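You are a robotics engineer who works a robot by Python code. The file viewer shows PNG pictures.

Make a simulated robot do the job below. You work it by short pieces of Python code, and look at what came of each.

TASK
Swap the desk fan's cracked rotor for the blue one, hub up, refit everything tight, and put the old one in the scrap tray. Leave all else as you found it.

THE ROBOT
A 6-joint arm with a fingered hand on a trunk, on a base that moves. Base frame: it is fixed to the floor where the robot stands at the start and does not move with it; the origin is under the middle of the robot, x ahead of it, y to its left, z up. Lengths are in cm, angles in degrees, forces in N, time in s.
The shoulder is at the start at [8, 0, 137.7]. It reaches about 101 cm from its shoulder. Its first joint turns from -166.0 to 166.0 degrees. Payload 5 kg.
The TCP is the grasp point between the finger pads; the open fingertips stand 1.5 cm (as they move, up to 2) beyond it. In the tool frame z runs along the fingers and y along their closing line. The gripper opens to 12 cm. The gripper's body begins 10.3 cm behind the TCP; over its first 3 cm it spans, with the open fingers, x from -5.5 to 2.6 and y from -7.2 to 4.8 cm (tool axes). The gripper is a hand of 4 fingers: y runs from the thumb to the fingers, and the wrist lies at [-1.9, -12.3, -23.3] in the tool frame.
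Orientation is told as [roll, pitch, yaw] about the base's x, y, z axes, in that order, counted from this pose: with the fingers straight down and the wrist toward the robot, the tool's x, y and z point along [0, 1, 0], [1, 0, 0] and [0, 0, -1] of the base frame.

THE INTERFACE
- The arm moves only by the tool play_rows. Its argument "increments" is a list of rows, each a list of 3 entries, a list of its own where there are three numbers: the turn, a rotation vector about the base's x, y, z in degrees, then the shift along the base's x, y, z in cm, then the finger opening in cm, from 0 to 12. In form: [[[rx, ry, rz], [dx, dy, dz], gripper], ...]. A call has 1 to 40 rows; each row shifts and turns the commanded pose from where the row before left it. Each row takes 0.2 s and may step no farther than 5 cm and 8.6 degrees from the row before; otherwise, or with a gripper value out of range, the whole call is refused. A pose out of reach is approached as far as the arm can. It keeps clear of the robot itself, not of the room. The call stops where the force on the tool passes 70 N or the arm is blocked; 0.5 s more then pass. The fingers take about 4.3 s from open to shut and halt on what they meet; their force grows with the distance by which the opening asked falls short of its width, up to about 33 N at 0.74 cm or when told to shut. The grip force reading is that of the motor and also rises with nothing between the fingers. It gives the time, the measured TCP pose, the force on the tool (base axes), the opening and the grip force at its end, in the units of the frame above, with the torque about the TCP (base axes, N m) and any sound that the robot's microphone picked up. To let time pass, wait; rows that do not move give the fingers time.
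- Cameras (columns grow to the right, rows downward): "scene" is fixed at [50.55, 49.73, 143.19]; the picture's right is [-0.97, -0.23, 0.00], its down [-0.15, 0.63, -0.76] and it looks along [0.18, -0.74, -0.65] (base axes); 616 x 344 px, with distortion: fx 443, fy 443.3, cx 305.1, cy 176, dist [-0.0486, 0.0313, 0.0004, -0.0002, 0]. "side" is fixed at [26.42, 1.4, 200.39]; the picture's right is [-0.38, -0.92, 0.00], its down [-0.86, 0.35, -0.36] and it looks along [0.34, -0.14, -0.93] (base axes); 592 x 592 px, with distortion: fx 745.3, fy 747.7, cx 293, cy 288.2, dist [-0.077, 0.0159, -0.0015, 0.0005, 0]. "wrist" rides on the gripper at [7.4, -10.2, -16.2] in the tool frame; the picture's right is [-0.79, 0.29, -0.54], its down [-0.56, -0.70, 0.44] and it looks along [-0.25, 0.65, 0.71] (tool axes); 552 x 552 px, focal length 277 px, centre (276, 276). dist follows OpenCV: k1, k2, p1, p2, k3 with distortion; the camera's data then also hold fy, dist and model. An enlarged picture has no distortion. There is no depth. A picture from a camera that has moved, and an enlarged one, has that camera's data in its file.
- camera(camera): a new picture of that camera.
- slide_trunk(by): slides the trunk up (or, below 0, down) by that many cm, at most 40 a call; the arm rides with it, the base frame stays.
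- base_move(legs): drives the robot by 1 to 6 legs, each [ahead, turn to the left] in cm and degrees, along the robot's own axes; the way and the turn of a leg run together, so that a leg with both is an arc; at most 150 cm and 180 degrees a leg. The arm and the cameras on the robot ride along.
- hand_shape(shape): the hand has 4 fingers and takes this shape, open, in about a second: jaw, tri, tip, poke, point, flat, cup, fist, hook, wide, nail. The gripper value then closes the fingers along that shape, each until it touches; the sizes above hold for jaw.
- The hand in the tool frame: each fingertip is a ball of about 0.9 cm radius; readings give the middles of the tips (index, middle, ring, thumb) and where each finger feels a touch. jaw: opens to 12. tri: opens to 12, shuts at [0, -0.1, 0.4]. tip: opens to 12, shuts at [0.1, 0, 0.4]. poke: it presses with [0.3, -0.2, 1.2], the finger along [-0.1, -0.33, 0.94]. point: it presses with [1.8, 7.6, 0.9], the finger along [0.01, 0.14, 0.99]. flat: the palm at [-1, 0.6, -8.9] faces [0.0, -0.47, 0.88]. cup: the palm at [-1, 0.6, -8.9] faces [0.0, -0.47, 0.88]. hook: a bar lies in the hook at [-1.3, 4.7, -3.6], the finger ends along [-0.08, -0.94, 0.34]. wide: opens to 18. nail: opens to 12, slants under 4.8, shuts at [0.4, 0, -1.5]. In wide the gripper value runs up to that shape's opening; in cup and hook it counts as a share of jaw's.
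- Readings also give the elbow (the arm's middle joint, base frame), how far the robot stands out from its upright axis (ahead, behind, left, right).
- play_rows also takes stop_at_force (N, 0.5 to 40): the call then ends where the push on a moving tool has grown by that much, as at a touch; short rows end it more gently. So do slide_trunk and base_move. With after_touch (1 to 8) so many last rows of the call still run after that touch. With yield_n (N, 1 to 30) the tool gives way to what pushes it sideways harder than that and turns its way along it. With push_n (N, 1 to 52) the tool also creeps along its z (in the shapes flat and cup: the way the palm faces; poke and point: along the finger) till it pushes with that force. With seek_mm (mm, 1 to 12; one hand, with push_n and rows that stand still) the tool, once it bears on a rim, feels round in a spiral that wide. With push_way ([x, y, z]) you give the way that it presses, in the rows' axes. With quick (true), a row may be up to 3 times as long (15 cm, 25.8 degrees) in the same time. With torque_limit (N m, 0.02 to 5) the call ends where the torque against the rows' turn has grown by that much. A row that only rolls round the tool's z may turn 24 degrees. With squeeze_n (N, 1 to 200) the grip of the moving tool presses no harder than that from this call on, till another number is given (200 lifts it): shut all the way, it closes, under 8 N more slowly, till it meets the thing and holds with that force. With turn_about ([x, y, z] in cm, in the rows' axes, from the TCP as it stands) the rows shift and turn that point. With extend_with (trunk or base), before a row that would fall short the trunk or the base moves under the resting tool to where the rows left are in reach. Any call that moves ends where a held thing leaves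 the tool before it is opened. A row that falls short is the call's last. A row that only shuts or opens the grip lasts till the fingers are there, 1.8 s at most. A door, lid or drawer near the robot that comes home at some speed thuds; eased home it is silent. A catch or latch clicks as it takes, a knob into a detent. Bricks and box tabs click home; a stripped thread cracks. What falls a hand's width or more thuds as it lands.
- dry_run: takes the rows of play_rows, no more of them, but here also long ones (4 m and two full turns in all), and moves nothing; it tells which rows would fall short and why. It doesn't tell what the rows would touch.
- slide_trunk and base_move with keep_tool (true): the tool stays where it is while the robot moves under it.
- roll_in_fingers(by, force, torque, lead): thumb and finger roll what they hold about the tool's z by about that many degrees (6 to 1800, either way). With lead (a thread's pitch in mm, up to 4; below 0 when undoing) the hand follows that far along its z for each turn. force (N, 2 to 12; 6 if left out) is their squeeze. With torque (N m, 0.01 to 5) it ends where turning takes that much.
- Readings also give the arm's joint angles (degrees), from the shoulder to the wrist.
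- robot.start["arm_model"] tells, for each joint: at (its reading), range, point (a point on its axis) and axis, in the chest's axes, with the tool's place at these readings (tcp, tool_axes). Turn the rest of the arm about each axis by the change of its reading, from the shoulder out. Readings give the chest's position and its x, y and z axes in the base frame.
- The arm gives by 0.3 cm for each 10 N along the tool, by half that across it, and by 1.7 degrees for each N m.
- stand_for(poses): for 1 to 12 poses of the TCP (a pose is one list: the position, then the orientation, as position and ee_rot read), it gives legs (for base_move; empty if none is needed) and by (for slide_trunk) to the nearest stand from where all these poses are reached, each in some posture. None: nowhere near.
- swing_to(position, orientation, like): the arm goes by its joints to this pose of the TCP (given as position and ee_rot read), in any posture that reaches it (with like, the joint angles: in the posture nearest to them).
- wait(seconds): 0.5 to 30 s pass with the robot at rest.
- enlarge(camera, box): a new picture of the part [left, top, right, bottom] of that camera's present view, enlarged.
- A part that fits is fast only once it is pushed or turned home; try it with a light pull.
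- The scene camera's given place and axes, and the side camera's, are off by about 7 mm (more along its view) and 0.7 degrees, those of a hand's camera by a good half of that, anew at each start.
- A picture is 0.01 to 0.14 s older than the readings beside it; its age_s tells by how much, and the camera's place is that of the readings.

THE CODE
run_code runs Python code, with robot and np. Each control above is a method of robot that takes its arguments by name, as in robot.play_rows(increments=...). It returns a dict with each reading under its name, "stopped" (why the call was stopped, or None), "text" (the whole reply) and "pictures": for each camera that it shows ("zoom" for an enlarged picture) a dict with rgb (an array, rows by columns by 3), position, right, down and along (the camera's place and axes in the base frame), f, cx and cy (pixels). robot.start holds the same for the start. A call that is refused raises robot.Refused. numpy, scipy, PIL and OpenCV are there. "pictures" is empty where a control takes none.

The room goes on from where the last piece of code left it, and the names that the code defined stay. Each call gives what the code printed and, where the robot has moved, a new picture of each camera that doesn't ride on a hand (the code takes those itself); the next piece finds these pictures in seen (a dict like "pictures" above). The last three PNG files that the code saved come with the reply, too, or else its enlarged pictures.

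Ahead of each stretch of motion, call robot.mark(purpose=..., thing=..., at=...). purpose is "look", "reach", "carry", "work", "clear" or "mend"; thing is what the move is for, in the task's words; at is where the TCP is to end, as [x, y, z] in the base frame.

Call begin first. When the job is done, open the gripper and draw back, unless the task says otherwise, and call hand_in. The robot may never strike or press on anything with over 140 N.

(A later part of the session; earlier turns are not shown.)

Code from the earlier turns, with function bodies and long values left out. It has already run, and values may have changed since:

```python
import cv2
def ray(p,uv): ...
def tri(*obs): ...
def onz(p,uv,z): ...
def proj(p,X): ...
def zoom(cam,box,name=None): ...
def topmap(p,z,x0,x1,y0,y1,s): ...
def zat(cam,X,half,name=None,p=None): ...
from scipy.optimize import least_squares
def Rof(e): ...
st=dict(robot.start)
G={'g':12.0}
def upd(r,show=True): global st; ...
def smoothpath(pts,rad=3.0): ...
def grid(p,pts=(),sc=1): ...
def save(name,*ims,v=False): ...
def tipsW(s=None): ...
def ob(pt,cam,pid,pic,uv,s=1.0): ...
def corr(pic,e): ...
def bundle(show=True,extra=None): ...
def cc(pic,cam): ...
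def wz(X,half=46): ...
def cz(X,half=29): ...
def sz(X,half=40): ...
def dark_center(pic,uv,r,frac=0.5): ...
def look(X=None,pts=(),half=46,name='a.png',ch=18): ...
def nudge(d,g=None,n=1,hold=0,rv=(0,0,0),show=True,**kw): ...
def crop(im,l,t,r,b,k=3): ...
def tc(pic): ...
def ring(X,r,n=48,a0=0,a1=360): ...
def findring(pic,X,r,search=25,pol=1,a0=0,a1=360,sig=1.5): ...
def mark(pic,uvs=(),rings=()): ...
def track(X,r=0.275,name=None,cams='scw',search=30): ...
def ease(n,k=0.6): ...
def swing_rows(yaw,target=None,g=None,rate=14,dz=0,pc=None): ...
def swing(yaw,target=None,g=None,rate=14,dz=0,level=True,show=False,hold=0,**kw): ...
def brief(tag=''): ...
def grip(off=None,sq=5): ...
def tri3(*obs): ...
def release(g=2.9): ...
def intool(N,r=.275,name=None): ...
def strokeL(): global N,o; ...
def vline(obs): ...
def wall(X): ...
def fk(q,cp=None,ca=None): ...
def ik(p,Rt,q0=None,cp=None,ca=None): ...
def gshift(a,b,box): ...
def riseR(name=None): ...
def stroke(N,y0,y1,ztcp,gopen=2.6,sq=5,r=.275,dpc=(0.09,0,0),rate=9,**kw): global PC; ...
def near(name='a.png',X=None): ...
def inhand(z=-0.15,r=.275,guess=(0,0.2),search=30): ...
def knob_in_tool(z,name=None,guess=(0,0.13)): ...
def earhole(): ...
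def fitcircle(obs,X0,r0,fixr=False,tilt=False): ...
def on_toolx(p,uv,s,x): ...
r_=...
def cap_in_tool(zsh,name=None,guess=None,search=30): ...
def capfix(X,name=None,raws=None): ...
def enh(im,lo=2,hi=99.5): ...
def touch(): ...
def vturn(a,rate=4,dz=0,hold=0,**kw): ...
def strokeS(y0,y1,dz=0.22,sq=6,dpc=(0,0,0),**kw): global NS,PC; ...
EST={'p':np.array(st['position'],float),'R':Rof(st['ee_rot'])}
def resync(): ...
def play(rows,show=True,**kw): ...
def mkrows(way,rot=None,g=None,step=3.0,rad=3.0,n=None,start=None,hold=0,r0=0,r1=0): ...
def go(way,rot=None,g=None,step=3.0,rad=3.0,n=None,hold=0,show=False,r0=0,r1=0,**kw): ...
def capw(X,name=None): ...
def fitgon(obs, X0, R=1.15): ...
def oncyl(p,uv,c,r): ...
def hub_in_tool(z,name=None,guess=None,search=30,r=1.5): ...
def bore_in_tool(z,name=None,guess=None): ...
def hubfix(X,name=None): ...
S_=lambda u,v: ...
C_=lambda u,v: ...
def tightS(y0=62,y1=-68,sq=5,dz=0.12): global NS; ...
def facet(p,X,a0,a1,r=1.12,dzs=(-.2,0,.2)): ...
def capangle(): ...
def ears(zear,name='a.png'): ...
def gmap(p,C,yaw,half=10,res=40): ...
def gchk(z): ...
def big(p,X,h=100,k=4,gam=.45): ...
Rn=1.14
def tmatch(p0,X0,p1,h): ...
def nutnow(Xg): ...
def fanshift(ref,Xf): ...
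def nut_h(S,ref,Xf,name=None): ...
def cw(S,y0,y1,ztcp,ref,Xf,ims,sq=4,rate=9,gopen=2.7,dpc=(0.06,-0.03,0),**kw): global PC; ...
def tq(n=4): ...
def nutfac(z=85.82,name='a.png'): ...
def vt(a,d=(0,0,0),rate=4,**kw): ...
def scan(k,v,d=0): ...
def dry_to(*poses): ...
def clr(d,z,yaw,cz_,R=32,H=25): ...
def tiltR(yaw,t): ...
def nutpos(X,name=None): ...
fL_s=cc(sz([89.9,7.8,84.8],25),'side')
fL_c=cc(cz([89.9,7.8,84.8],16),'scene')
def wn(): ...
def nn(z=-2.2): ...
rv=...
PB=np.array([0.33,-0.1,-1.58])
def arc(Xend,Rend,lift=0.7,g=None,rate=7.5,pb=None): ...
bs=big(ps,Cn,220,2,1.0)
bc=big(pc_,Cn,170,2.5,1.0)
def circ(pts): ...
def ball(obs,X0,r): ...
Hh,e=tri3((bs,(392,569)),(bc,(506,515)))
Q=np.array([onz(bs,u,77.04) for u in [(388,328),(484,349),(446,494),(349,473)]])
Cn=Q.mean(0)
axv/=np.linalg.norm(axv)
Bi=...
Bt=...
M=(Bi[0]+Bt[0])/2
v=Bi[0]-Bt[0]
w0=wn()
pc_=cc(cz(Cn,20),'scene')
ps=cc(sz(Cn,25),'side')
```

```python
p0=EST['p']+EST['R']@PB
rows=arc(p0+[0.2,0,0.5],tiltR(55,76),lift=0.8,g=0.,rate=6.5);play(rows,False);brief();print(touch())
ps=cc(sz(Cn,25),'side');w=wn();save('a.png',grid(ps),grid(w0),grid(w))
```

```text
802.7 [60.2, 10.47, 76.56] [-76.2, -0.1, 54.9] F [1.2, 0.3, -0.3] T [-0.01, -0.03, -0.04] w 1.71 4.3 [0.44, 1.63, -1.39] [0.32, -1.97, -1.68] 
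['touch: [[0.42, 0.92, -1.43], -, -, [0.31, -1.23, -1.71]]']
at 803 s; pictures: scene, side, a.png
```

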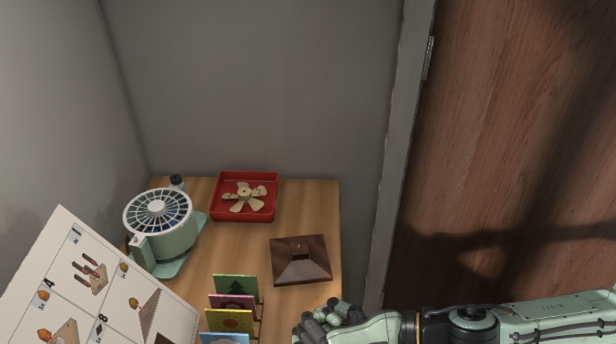

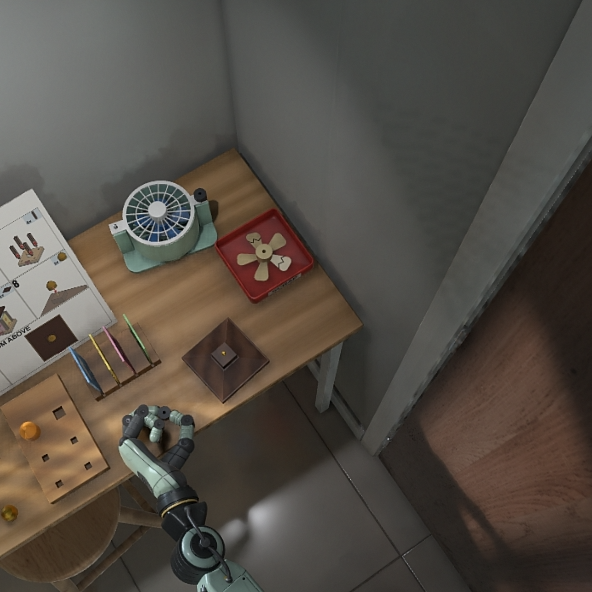

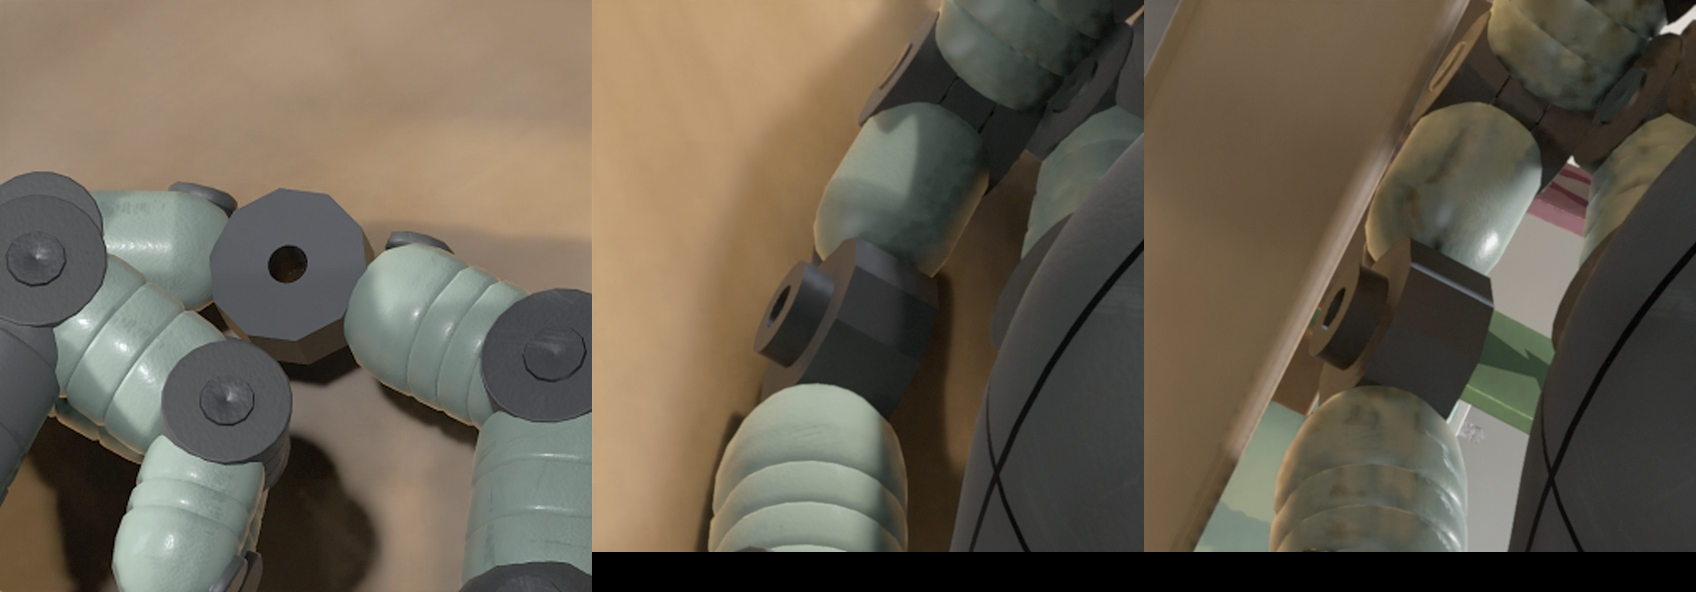

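```python
play([[[0,0,0],[0,0,-z_],0.0] for z_ in (.2,.15,.1,.08,.08,.08,.08)],False,stop_at_force=1.6);brief();print(touch())
assert st['position'][2]<76.2
play([[[0,0,0],[0,0,0],2.5],[[0,0,0],[0,0,0],3.8]],False);brief()
ps=cc(sz(Cn,25),'side');uv,q=findring(ps,[58.9,11,76.36],.275,40);NL=onz(ps,uv,76.36);print(NL,q);save('b.png',mark(ps,[uv]))
assert q>0.4
go([(59.6,10.6,80),(57.5,10.5,82.5)],rot=[0,0,42],g=6,r0=1);brief()
P,e,q1,q2,fa=nutpos(NL,'a.png');print(P,e,q1,q2,fa)
```

```text
804.4 [60.18, 10.54, 75.91] [-76.1, -0.2, 54.9] F [-0.3, -1.7, 1.5] T [0.0, -0.01, -0.02] w 1.71 3.7 [0.52, 1.52, -1.55] [0.19, -2.01, -1.7] 
['touch: [[0.5, 1.03, -1.45], -, -, [0.29, -1.19, -1.65]]']
 806.2 [60.09, 10.39, 75.87] [-76.1, -0.1, 54.9] F [-0.41, -0.05, 1.04] T [-0.01, 0.03, -0.01] w 3.93 0.2 [0.3, 2.81, -1.5] [0.28, -3.02, -1.77] 
[58.89 10.92 76.36] 0.5680466451913077
 809.8 [57.49, 10.5, 82.66] [0.1, -0.1, 41.9] F [0.1, 0.8, 0.0] T [-0.02, -0.01, 0.02] w 5.97 0.0 [-0.01, 3.9, -0.49] [-0.01, -3.98, -0.7] 
[58.636 11.153 76.693] 0.18 0.07 0.49 (np.float64(13.3), np.float64(0.41))
at 810 s; pictures: scene, side, b.png, a.png
```

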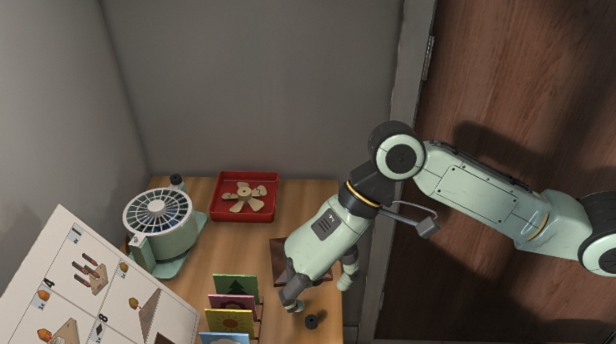

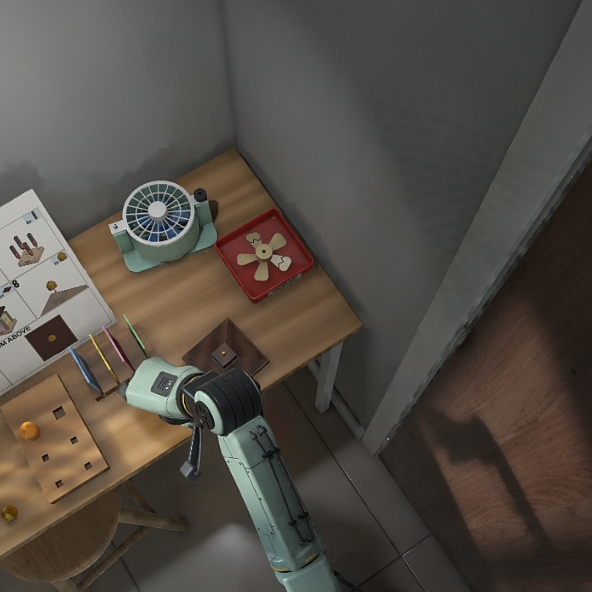

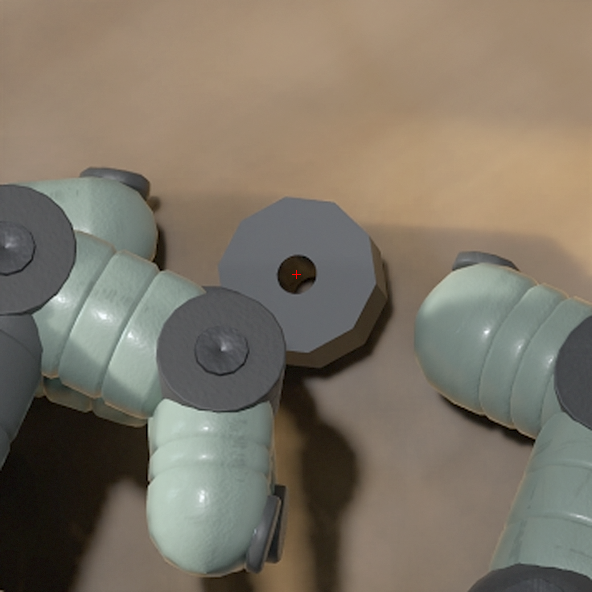

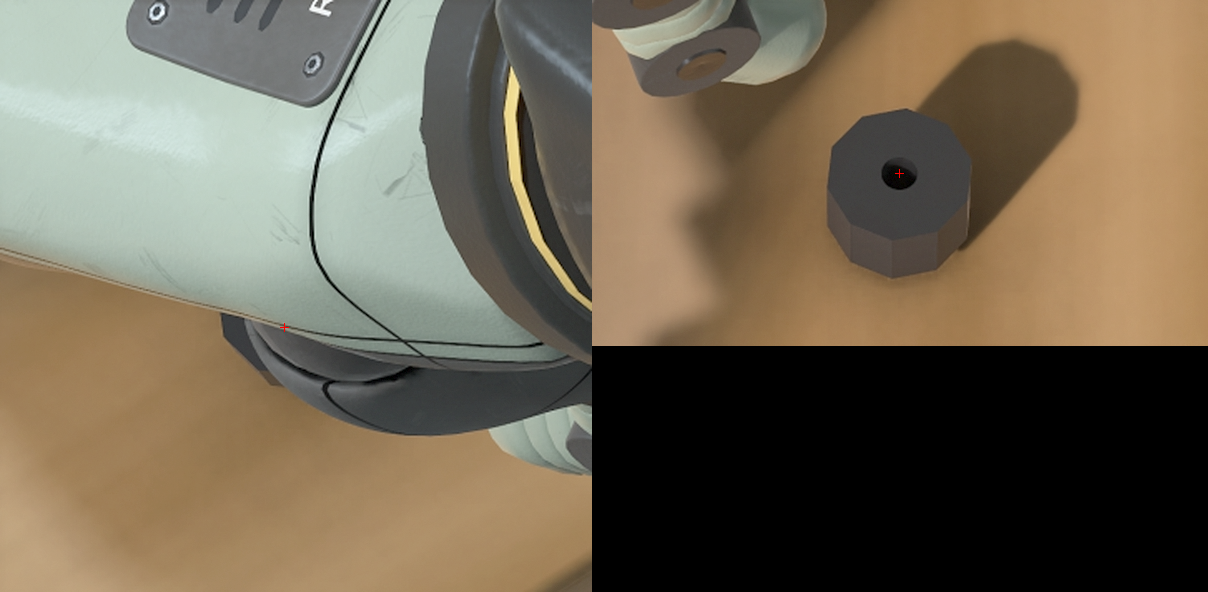

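```python
V=[onz(ps,u,76.36)-NL for u in [(287,197),(335,203),(369,237),(375,285),(353,330),(311,353),(244,220)]]
va=np.degrees(np.angle(np.sum([np.exp(10j*np.arctan2(v[1],v[0])) for v in V])))/10;YP=(va+18-27)%36+27;print(va,YP)
robot.mark(purpose='reach',thing='left thumb nut',at=[58.8,10.85,76.5])
upd(robot.hand_shape(shape='tri'),False);G['g']=12.;PC=np.array([0,0.13,0]);brief();print(touch())
T=NL-Rof([0,0,YP])@PC
go([(T[0]-.3,T[1],81),(T[0],T[1],78.3)],rot=[0,0,YP],g=3.0,n=12);brief()
off,q=intool(NL,name='a.png');print(off,q)
```

```text
-11.56955169737292 42.43044830262708
 810.7 [57.5, 10.48, 82.65] [0.1, 0.0, 41.9] F [-0.4, 0.4, -0.1] T [-0.01, 0.02, 0.02] w 11.53 0.3 [1.06, 6.6, 0.49] [0.02, -6.9, 0.23] 
[]
 813.6 [58.82, 10.84, 78.19] [0.2, -0.2, 42.3] F [0.1, -0.5, 0.8] T [0.01, -0.01, -0.01] w 3.07 0.1 [1.17, 2.39, 0.41] [0.03, -2.51, 0.34] 
[0.12 0.19 1.83] 0.3975617801922997
at 814 s; pictures: scene, side, a.png
```

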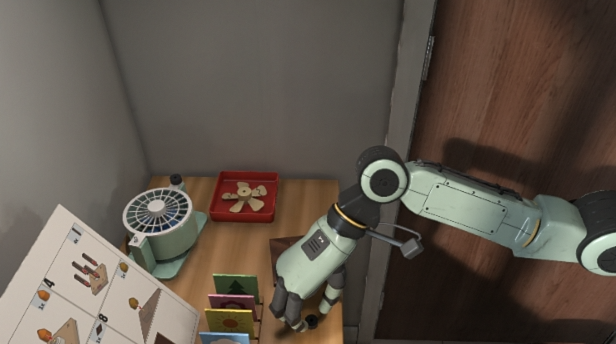

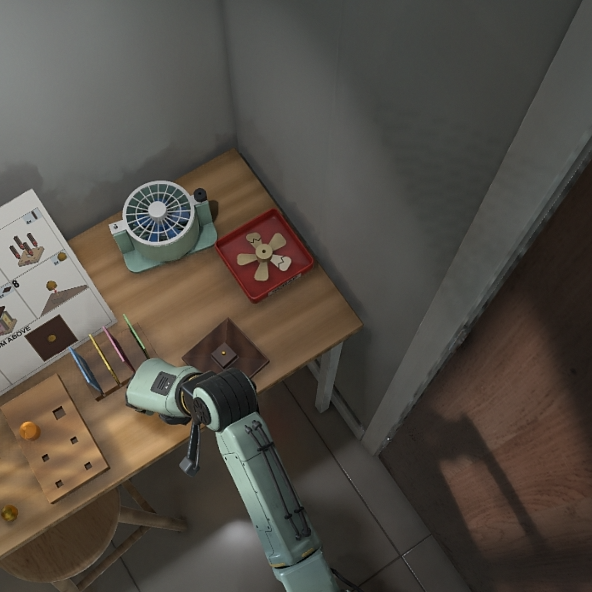

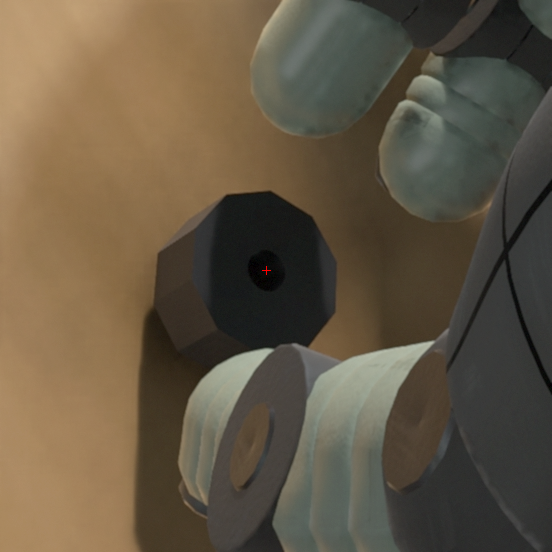

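```python
d=Rof(st['ee_rot'])@np.array([0.08,0.08,0]);dz=76.47-EST['p'][2]
es=(.26,.26,.2,.13,.09,.06)
play([[[0,0,0],[float(d[0]*w_),float(d[1]*w_),float(dz*e)],3.0] for e,w_ in zip(es,(.35,.4,.25,0,0,0))],False,stop_at_force=2.2);brief();print(touch())
off,q=intool(NL,name='a.png');print(off,q)
assert q>0.2 and np.abs(off[:2]-PC[:2]).max()<0.4
grip(off,3.5);nudge([0,0,0],g=0,show=False);brief();print(touch(),inhand(st['position'][2]-NL[2]));near('b.png');
```

```text
815.5 [58.85, 11.13, 76.67] [0.2, -0.2, 42.3] F [-0.1, 0.6, 0.4] T [0.02, 0.02, 0.01] w 3.07 0.1 [1.17, 2.39, 0.41] [0.03, -2.51, 0.34] stopped in row 6: the force on the tool changed by as much as was asked; the commanded pose now lies on the row's line, as far along as the tool got
['touch: [-, -, -, [0.56, -2.88, 1.56]]']
[-0.21  0.22  0.31] 0.405633460539159
 817.1 [59.02, 10.93, 76.56] [0.2, -0.2, 42.3] F [0.24, 0.1, 0.64] T [0.03, 0.0, -0.01] w 1.49 3.2 [1.08, 1.81, 0.53] [-0.12, -1.74, 0.23] 
['touch: [[1.01, 1.11, 0.39], [-0.61, 0.81, 0.38], -, [0.23, -1.11, 0.45]]'] (array([0.19, 0.2 , 0.2 ]), array([320.8, 253.7]), 0.38)
at 817 s; pictures: scene, side, a.png, b.png
```

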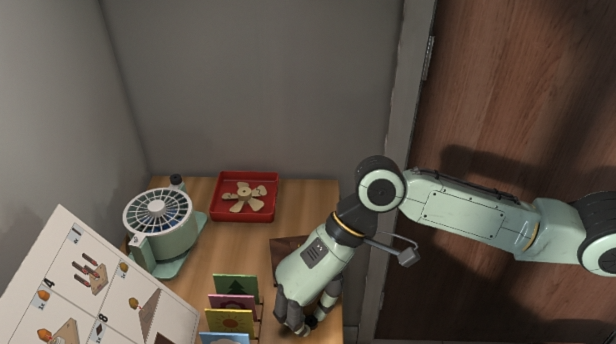

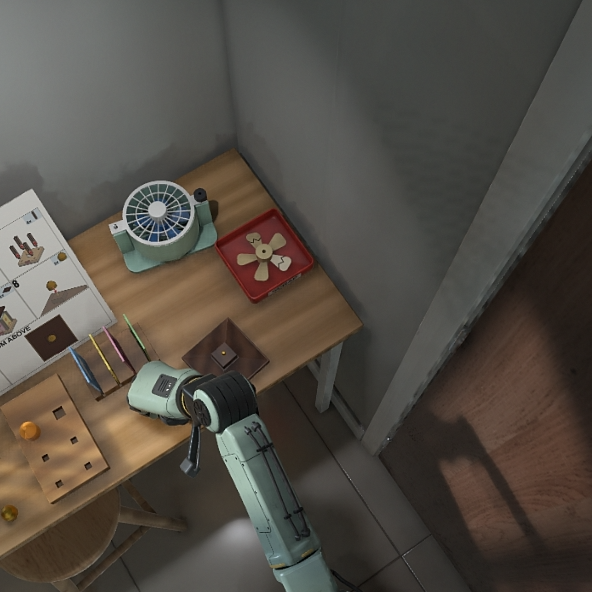

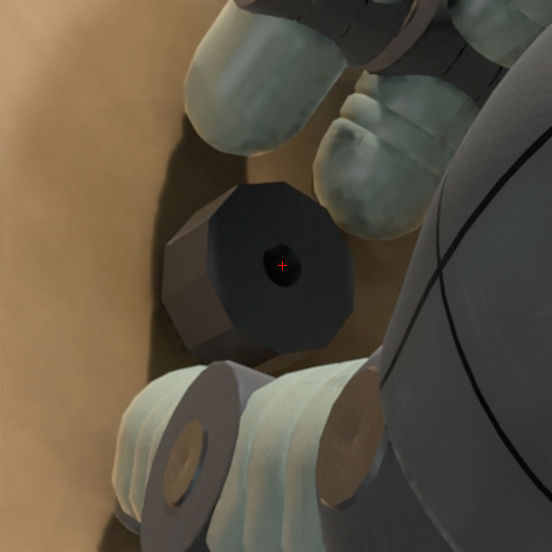

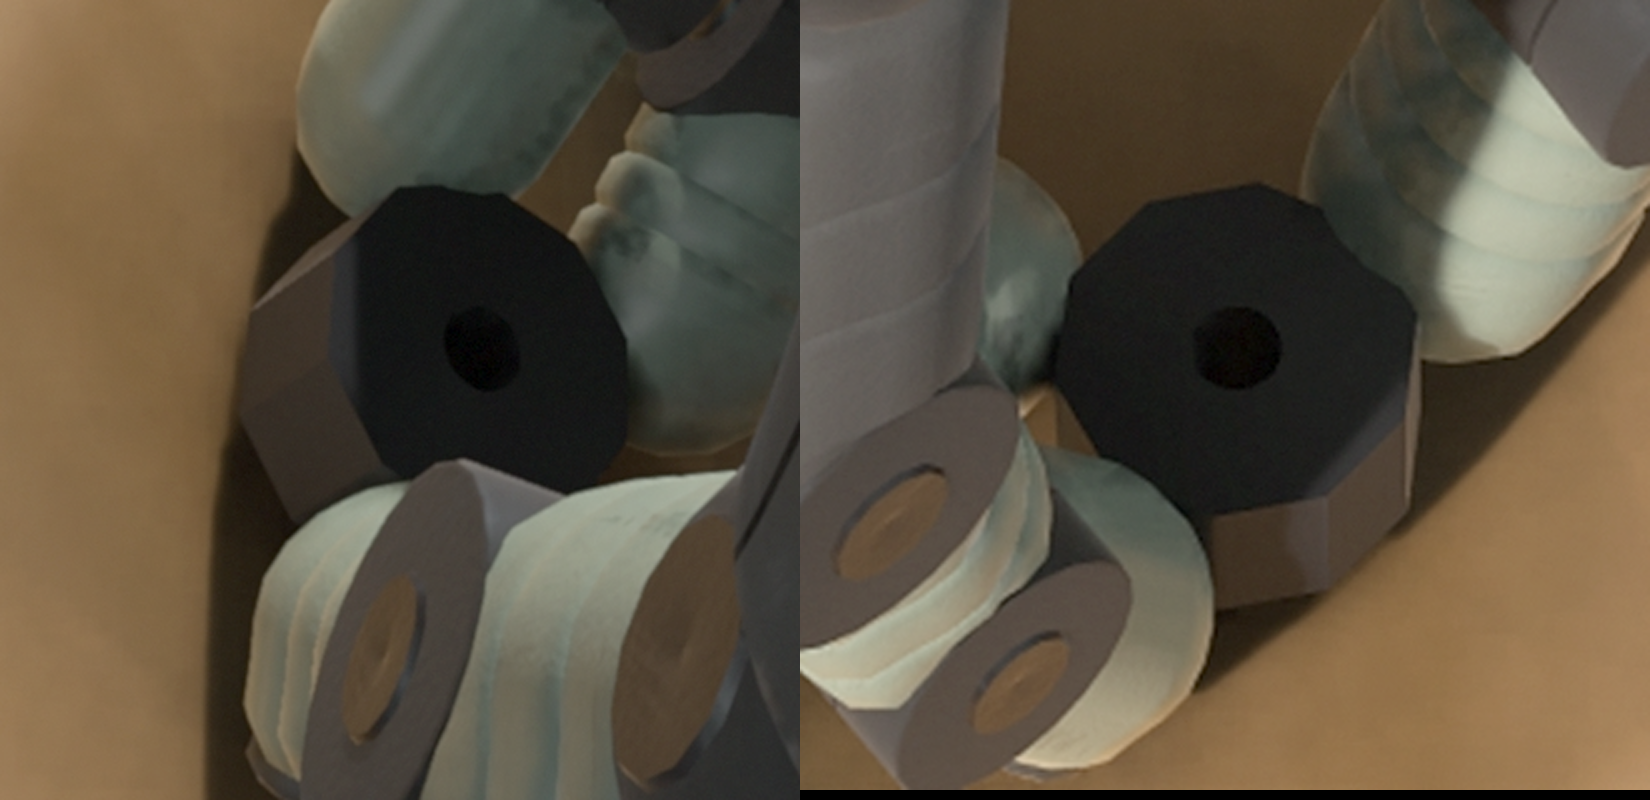

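```python
b1,b2=big(fL_s,[90.45,7.8,84.8],60,6,1.0),big(fL_c,[90.45,7.8,84.8],60,6,1.0)
Lt=tri3((fL_s,(273,243)),(fL_c,(259,151)));print(Lt)
SLn=np.array([Lt[0][0],Lt[0][1],85.42])
robot.mark(purpose='carry',thing='left thumb nut',at=[float(SLn[0]),float(SLn[1]),86.3])
i0=inhand(0.2);p=EST['p']
go([(p[0],p[1],85),(58.8,0,90.5)],rot=[0,0,58],step=2.2,r0=4);brief();i1=inhand(0.2);print(touch(),i1)
assert not st['stopped'] and np.linalg.norm(i1[1]-i0[1])<15
upd(robot.base_move(legs=[[26.5,0]]),False);resync();brief();print(st['robot x, y, heading'],inhand(0.2))
ims=[]
for b in (b1,b2):
    im=b['rgb'].copy()
    c=proj(b,SLn-[0,0,.25]);r=.25*b['f']/np.linalg.norm(SLn-b['position'])
    cv2.circle(im,tuple(np.round(c).astype(int)),int(round(r)),(255,0,0),1)
    for u,v in proj(b,ring([SLn[0],SLn[1],84.3],.25,36)).T: cv2.circle(im,(int(round(u)),int(round(v))),1,(0,255,0),-1)
    ims.append(im)
save('a.png',*ims)
```

```text
(array([90.73874237,  7.75201759, 85.13862354]), 0.0073277536147810605)
 820.1 [58.74, -0.0, 90.43] [0.0, 0.0, 58.2] F [-0.5, 0.0, 0.4] T [-0.01, 0.01, 0.0] w 1.35 2.8 [1.08, 1.81, 0.53] [-0.03, -1.78, 0.28] 
['touch: [[1.04, 1.08, 0.56], [-0.65, 0.67, 0.37], -, [0.11, -0.89, 0.47]]'] (array([0.24, 0.15, 0.2 ]), array([316.3, 254.6]), 0.41)
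 822.6 [85.09, 4.89, 90.39] [0.0, -0.1, 58.0] F [-1.3, 0.2, 0.0] T [-0.03, -0.02, -0.04] w 1.35 3.7 [1.08, 1.81, 0.53] [-0.03, -1.78, 0.28] 
[12.43, 1.34, 11.2] (array([0.23, 0.15, 0.2 ]), array([316.7, 255. ]), 0.54)
at 823 s; pictures: scene, side, a.png
```

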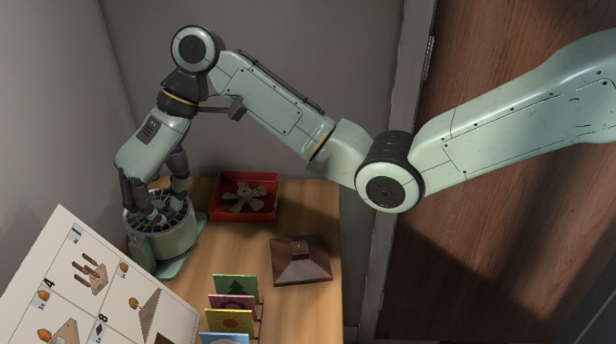

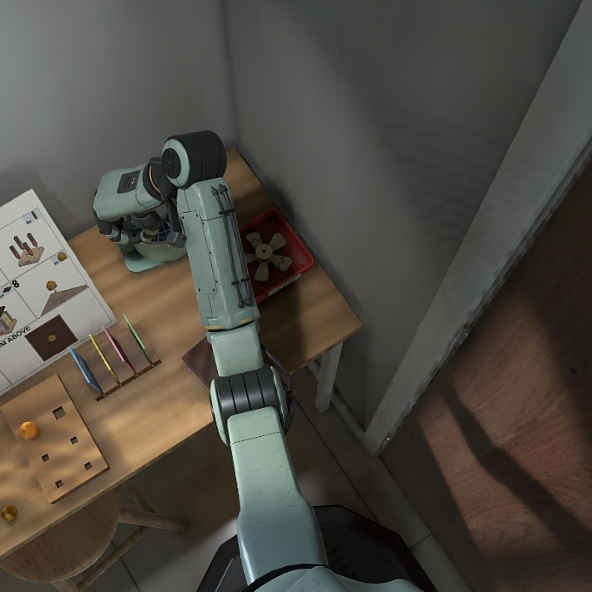

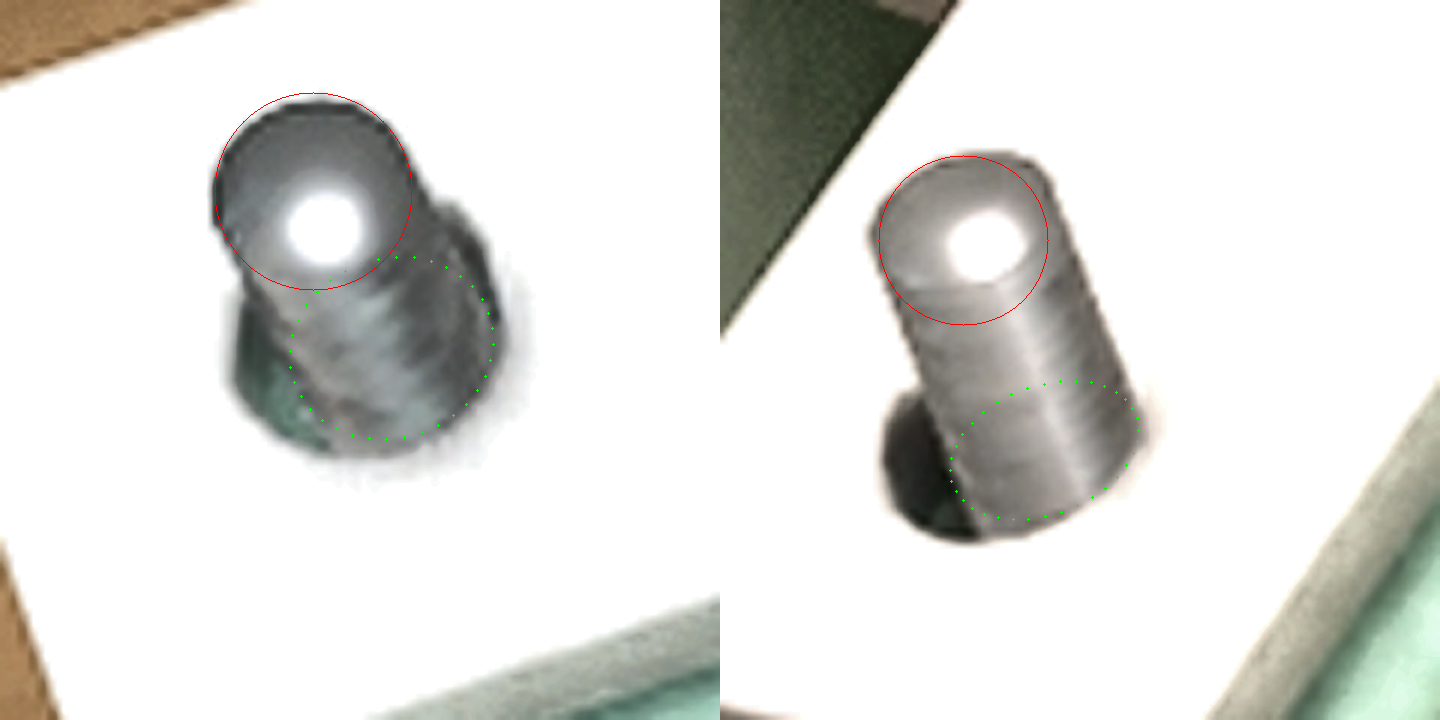

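```python
SLn=np.array([90.735,7.76,85.35]);print(wall(SLn))
T=SLn-Rof([0,0,63])@np.array([0.25,0.13,0])
go([(T[0]-.3,T[1]-.2,90),(T[0],T[1],87.65)],rot=[0,0,63],step=1.6,rad=2);brief();print(touch(),inhand(0.15))
X=SLn+[0,0,2.15];print(nutpos(X,'c.png'))
X=SLn+[0,0,1.65];ps=cc(sz(X,25),'side');pc_=cc(cz(X,16),'scene')
bs,bc=big(ps,X,110),big(pc_,X);save('a.png',bs['rgb']);save('b.png',bc['rgb'])
```

```text
(np.float64(8.976016220931486), np.float64(29.661239037136397))
 824.5 [91.1, 7.48, 87.88] [-0.2, -0.1, 62.8] F [-0.3, -0.9, 0.3] T [-0.03, -0.02, -0.01] w 1.35 3.8 [1.08, 1.81, 0.53] [-0.03, -1.78, 0.28] 
['touch: [[1.07, 1.09, 0.5], [-0.58, 0.78, 0.43], -, [0.08, -0.91, 0.39]]'] (array([0.26, 0.12, 0.15]), array([316.6, 255.1]), 0.51)
(array([90.845,  7.551, 87.801]), 0.008, 0.5, 0.56, (np.float64(2.5), np.float64(0.77)))
at 824 s; pictures: scene, side, c.png, a.png, b.png
```

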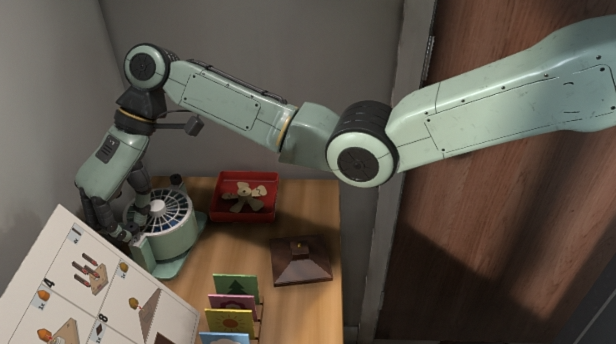

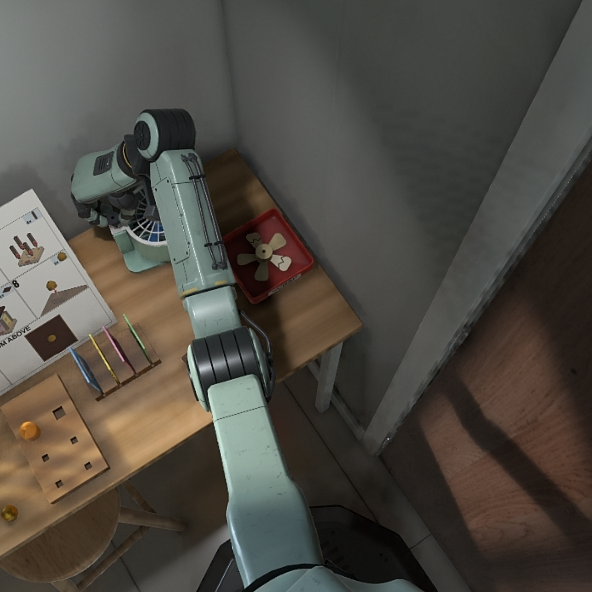

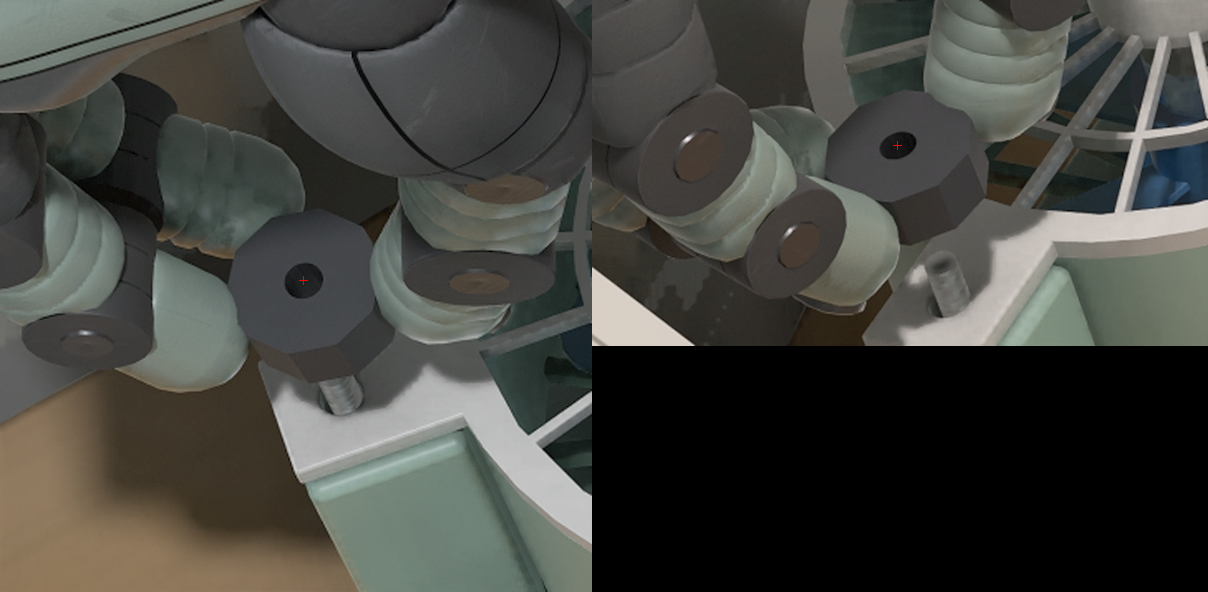

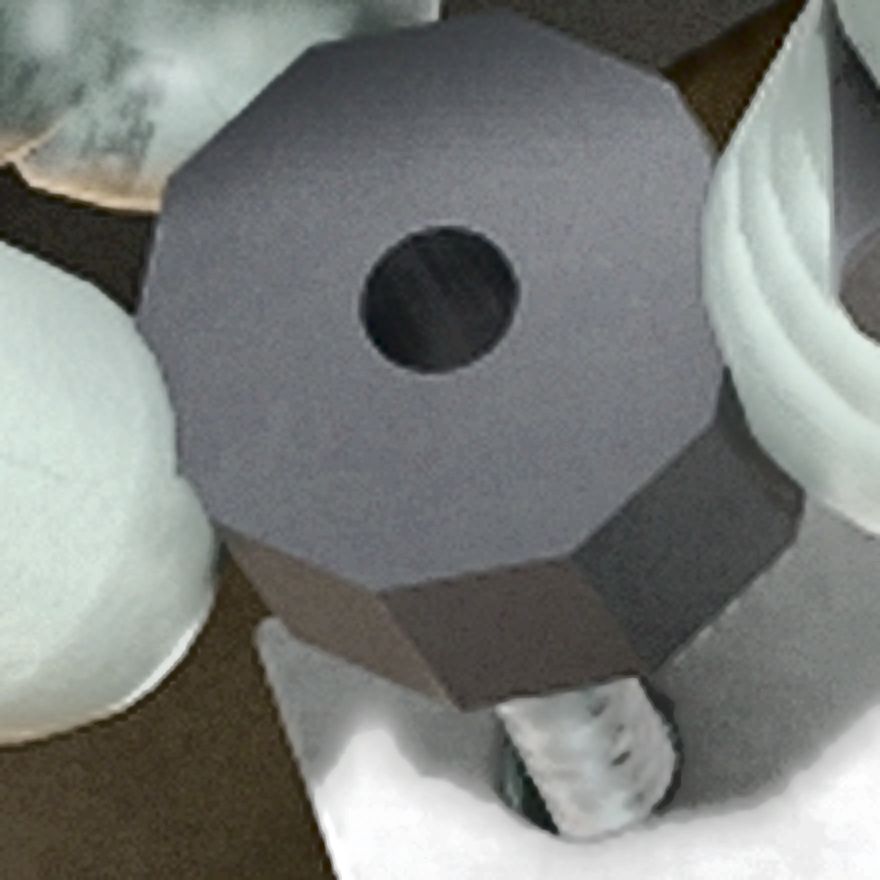

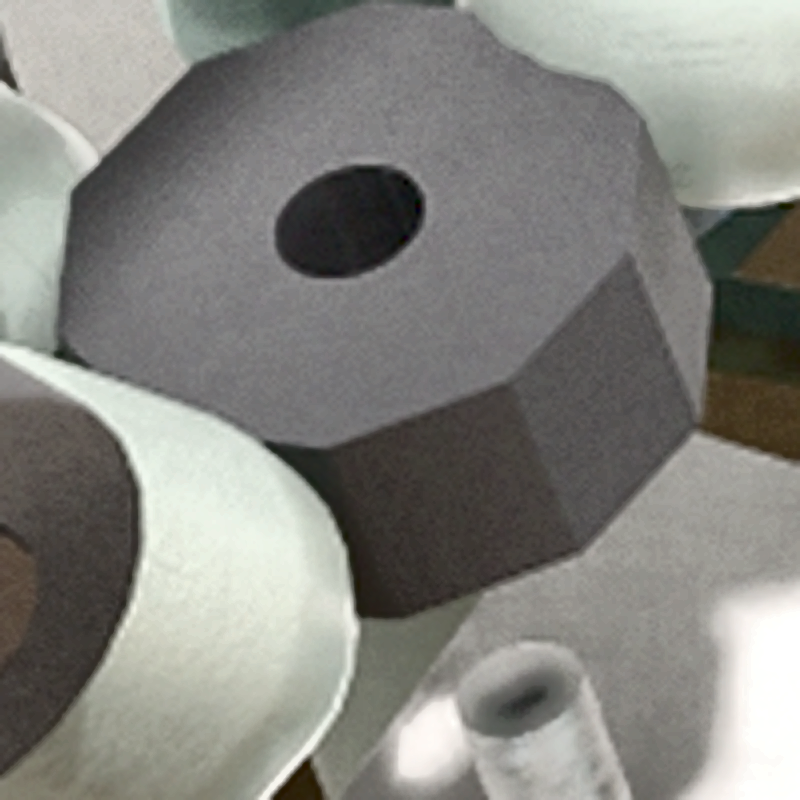

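```python
obs=[(bs,(440,299),0,0),(bs,(311,46),Rn,0),(bs,(166,180),Rn,0),(bs,(670,81),Rn,0),(bs,(379,592),Rn,0),(bs,(569,555),Rn,0),(bs,(714,421),Rn,0),(bs,(460,711),Rn,-1.1),(bs,(650,676),Rn,-1.1),(bs,(795,541),Rn,-1.1),
(bc,(350,220),0,0),(bc,(193,66),Rn,0),(bc,(72,190),Rn,0),(bc,(327,448),Rn,0),(bc,(508,381),Rn,0),(bc,(629,252),Rn,0),(bc,(642,118),Rn,0),(bc,(580,553),Rn,-1.1),(bc,(701,425),Rn,-1.1),(bc,(712,288),Rn,-1.1),(bc,(402,618),Rn,-1.1)]
P,axn,fa,res=fitgon([(p,np.array(u),r,h_) for p,u,r,h_ in obs],[90.85,7.55,87.8]);Bt=P-1.5*axn;print(P,axn,fa,res,'bottom',Bt)
d=SLn+[0,0,0.2]-Bt;print(d);assert np.abs(axn[:2]).max()<0.06
rv=np.degrees(np.cross(axn,[0,0,1]))
play([[(rv*e).tolist(),(d*e).tolist(),0.] for e in (.4,.4,.2)],False,stop_at_force=2.0);brief()
r_=nutpos(SLn+[0,0,1.7],'a.png');print(r_,'err',(r_[0]-[0,0,1.5]-SLn).round(3))
```

```text
[90.84   7.548 87.794] [-0.039  0.064  0.997] 6.4 5.5 bottom [90.8985  7.452  86.2985]
[-0.1635  0.308  -0.7485]
Traceback (most recent call last):
  File "code156", line 4, in <module>
    d=SLn+[0,0,0.2]-Bt;print(d);assert np.abs(axn[:2]).max()<0.06
                                       ^^^^^^^^^^^^^^^^^^^^^^^^^^
AssertionError
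at 824 s; pictures: none, as the robot has not moved
```

```python
d=SLn+[0,0,1.72]-P;rv=np.degrees(np.cross(axn,[0,0,1]));print(d,rv)
play([[(rv*e).tolist(),(d*e).tolist(),0.] for e in (.4,.4,.2)],False,stop_at_force=2.5);brief()
r_=nutpos(SLn+[0,0,1.7],'c.png');print(r_,'err',(r_[0]-[0,0,1.5]-SLn).round(3))
X=r_[0]-[0,0,.5];ps=cc(sz(X,25),'side');pc_=cc(cz(X,16),'scene');ims=[]
for b in (big(ps,X,110,3),big(pc_,X,110,3)):
    im=b['rgb'].copy();a=np.radians(fa+36*np.arange(10))
    for hh in (0,-1.1):
        for u,v in proj(b,r_[0]+np.stack([Rn*np.cos(a),Rn*np.sin(a),hh+0*a],1)).T: cv2.circle(im,(int(round(u)),int(round(v))),2,(255,0,0) if hh==0 else (0,255,0),-1)
    ims.append(im)
save('a.png',*ims)
```

```text
[-0.105  0.212 -0.724] [ 3.66692989  2.2345354  -0.        ]
 825.6 [90.99, 7.59, 87.1] [3.7, -2.1, 62.8] F [-0.1, 1.2, 0.5] T [-0.01, -0.03, -0.02] w 1.35 3.5 [1.08, 1.81, 0.53] [-0.03, -1.78, 0.28] 
(array([90.667,  7.765, 87.03 ]), 0.008, 0.52, 0.53, (np.float64(2.5), np.float64(0.78))) err [-0.068  0.005  0.18 ]
at 826 s; pictures: scene, side, c.png, a.png
```

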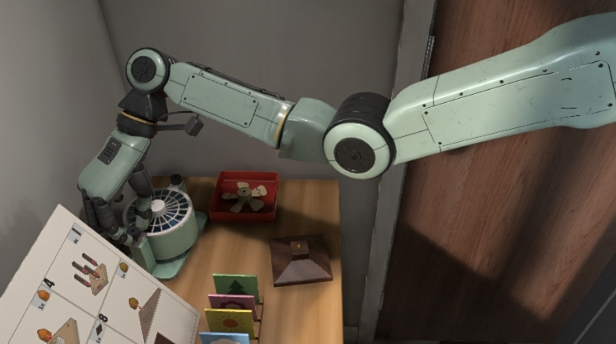

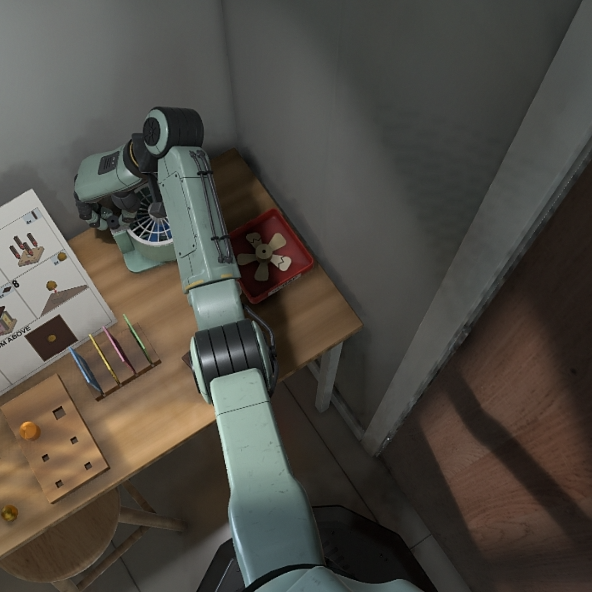

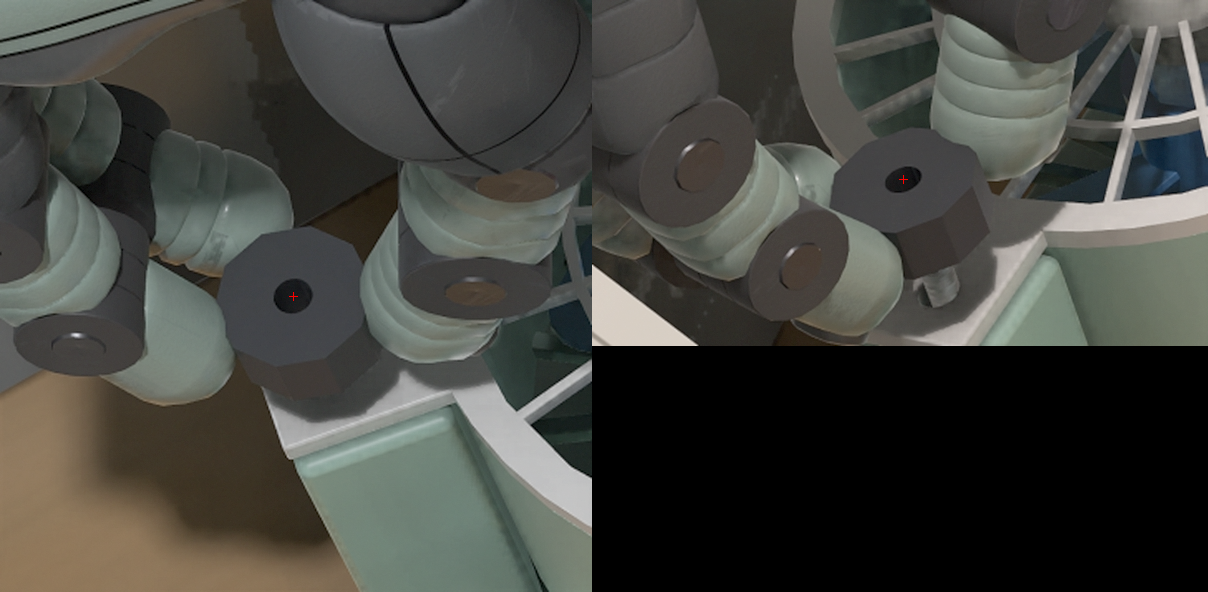

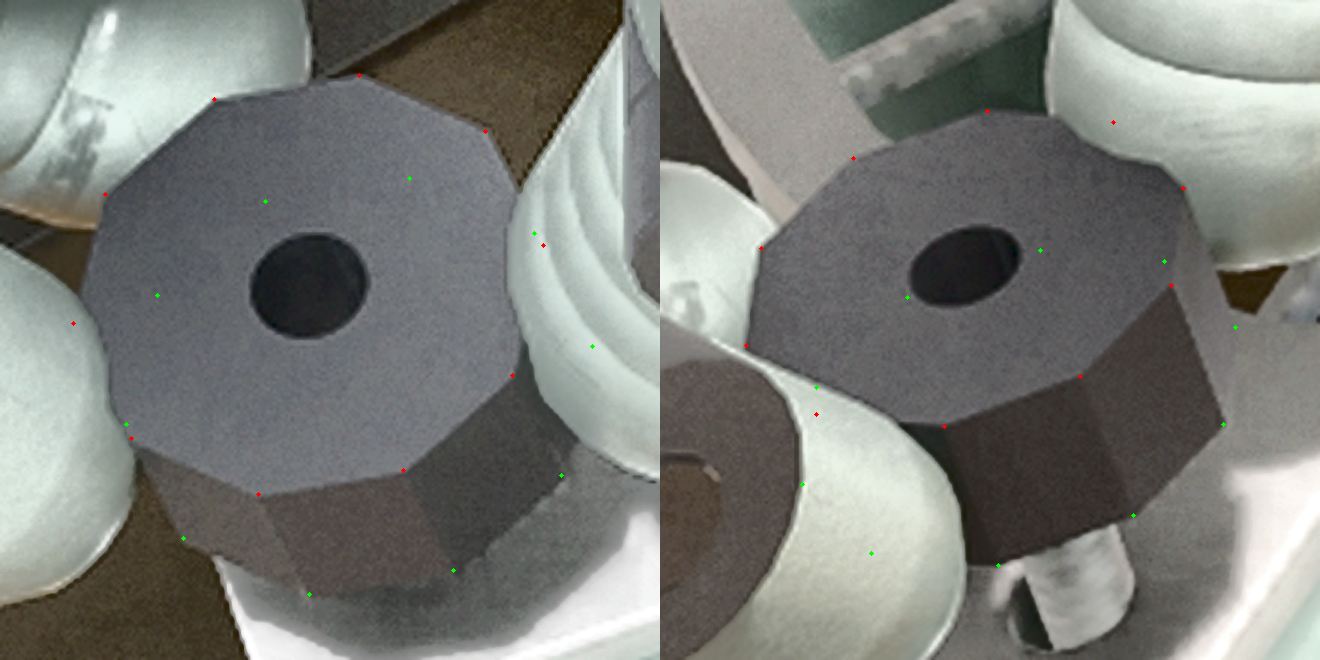

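```python
play([[[0,0,0],[0.07,0.0,-0.06],0.]]+[[[0,0,0],[0,0,-0.11],0.]]*7+[[[0,0,0],[0,0,-0.08],0.]]*2,False,stop_at_force=1.8);brief();print(touch(),inhand(0.15))
print(nutpos([SLn[0],SLn[1],st['position'][2]-0.08],'c.png'))
```

```text
827.8 [90.94, 7.67, 86.52] [3.7, -2.1, 62.8] F [-0.3, -1.0, 0.6] T [0.02, 0.02, 0.02] w 1.34 4.0 [1.07, 1.68, 0.4] [-0.03, -1.78, 0.28] stopped in row 9: the force on the tool changed by as much as was asked; the commanded pose now lies on the row's line, as far along as the tool got
['touch: [[1.03, 0.95, 0.49], [-0.61, 0.79, 0.36], -, [0.18, -0.99, 0.35]]'] (array([0.25, 0.09, 0.15]), array([316.5, 257.2]), 0.51)
(array([90.705,  7.839, 86.379]), 0.01, 0.5, 0.54, (np.float64(2.3), np.float64(0.75)))
at 828 s; pictures: scene, side, c.png
```

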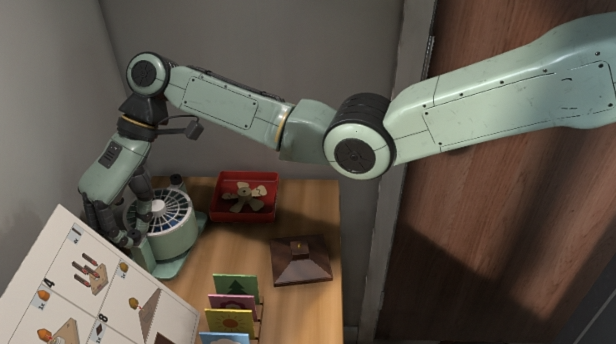

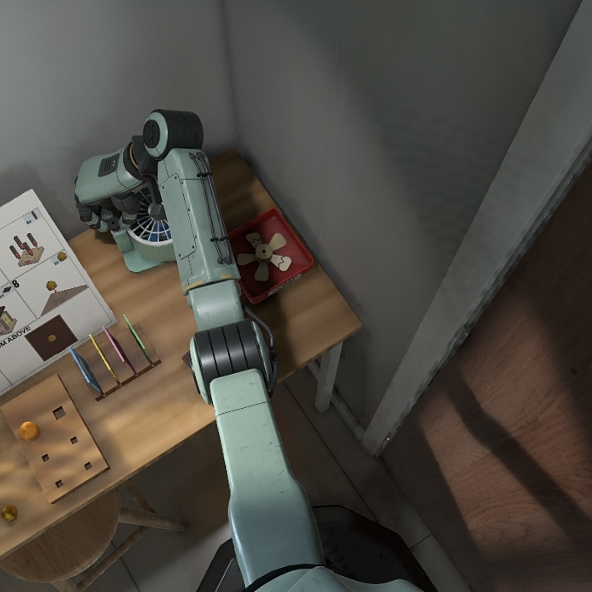

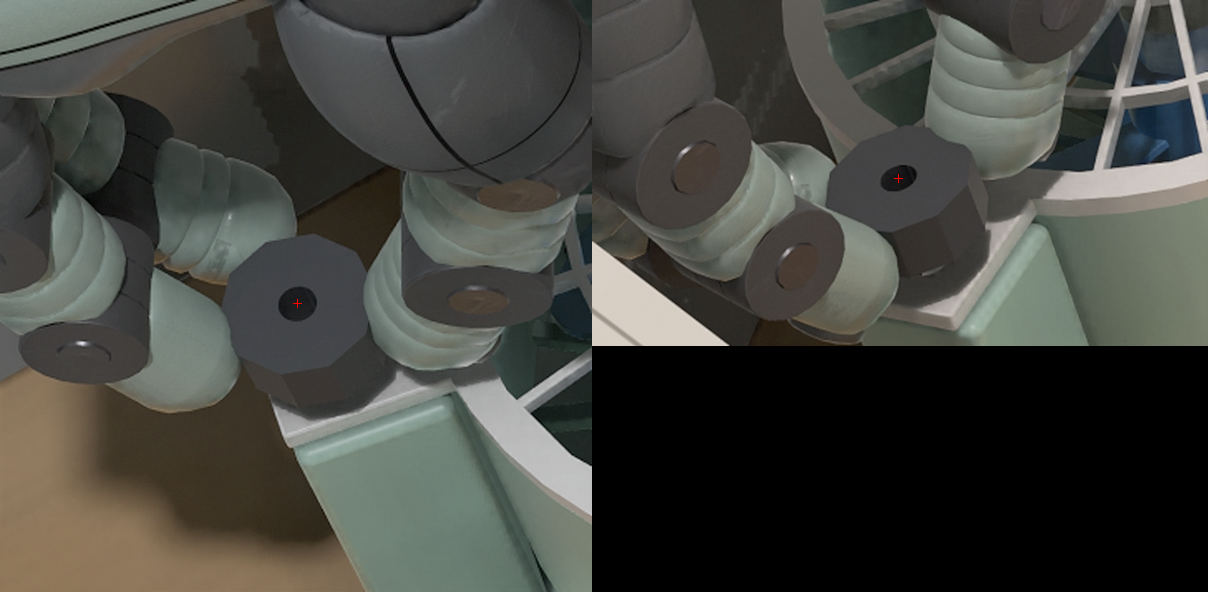

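```python
play([[[0,0,0],[0.03,-0.08,-0.06],0.]]+[[[0,0,0],[0,0,-0.09],0.]]*3,False,stop_at_force=2.2);brief();print(touch(),inhand(0.15))
r_=nutpos([SLn[0],SLn[1],86.1],'c.png');print(r_)
```

```text
829.4 [90.88, 7.65, 86.18] [3.7, -2.1, 62.8] F [0.2, -0.1, 1.8] T [-0.02, 0.01, -0.01] w 1.34 3.7 [1.07, 1.68, 0.4] [-0.03, -1.78, 0.28] stopped in row 4: the force on the tool changed by as much as was asked; the commanded pose now lies on the row's line, as far along as the tool got
['touch: [[1.02, 1.01, 0.43], [-0.6, 0.71, 0.4], -, [0.13, -0.97, 0.39]]'] (array([0.23, 0.11, 0.15]), array([317.7, 256.6]), 0.48)
(array([90.7  ,  7.752, 86.088]), 0.014, 0.45, 0.52, (np.float64(2.1), np.float64(0.76)))
at 829 s; pictures: scene, side, c.png
```

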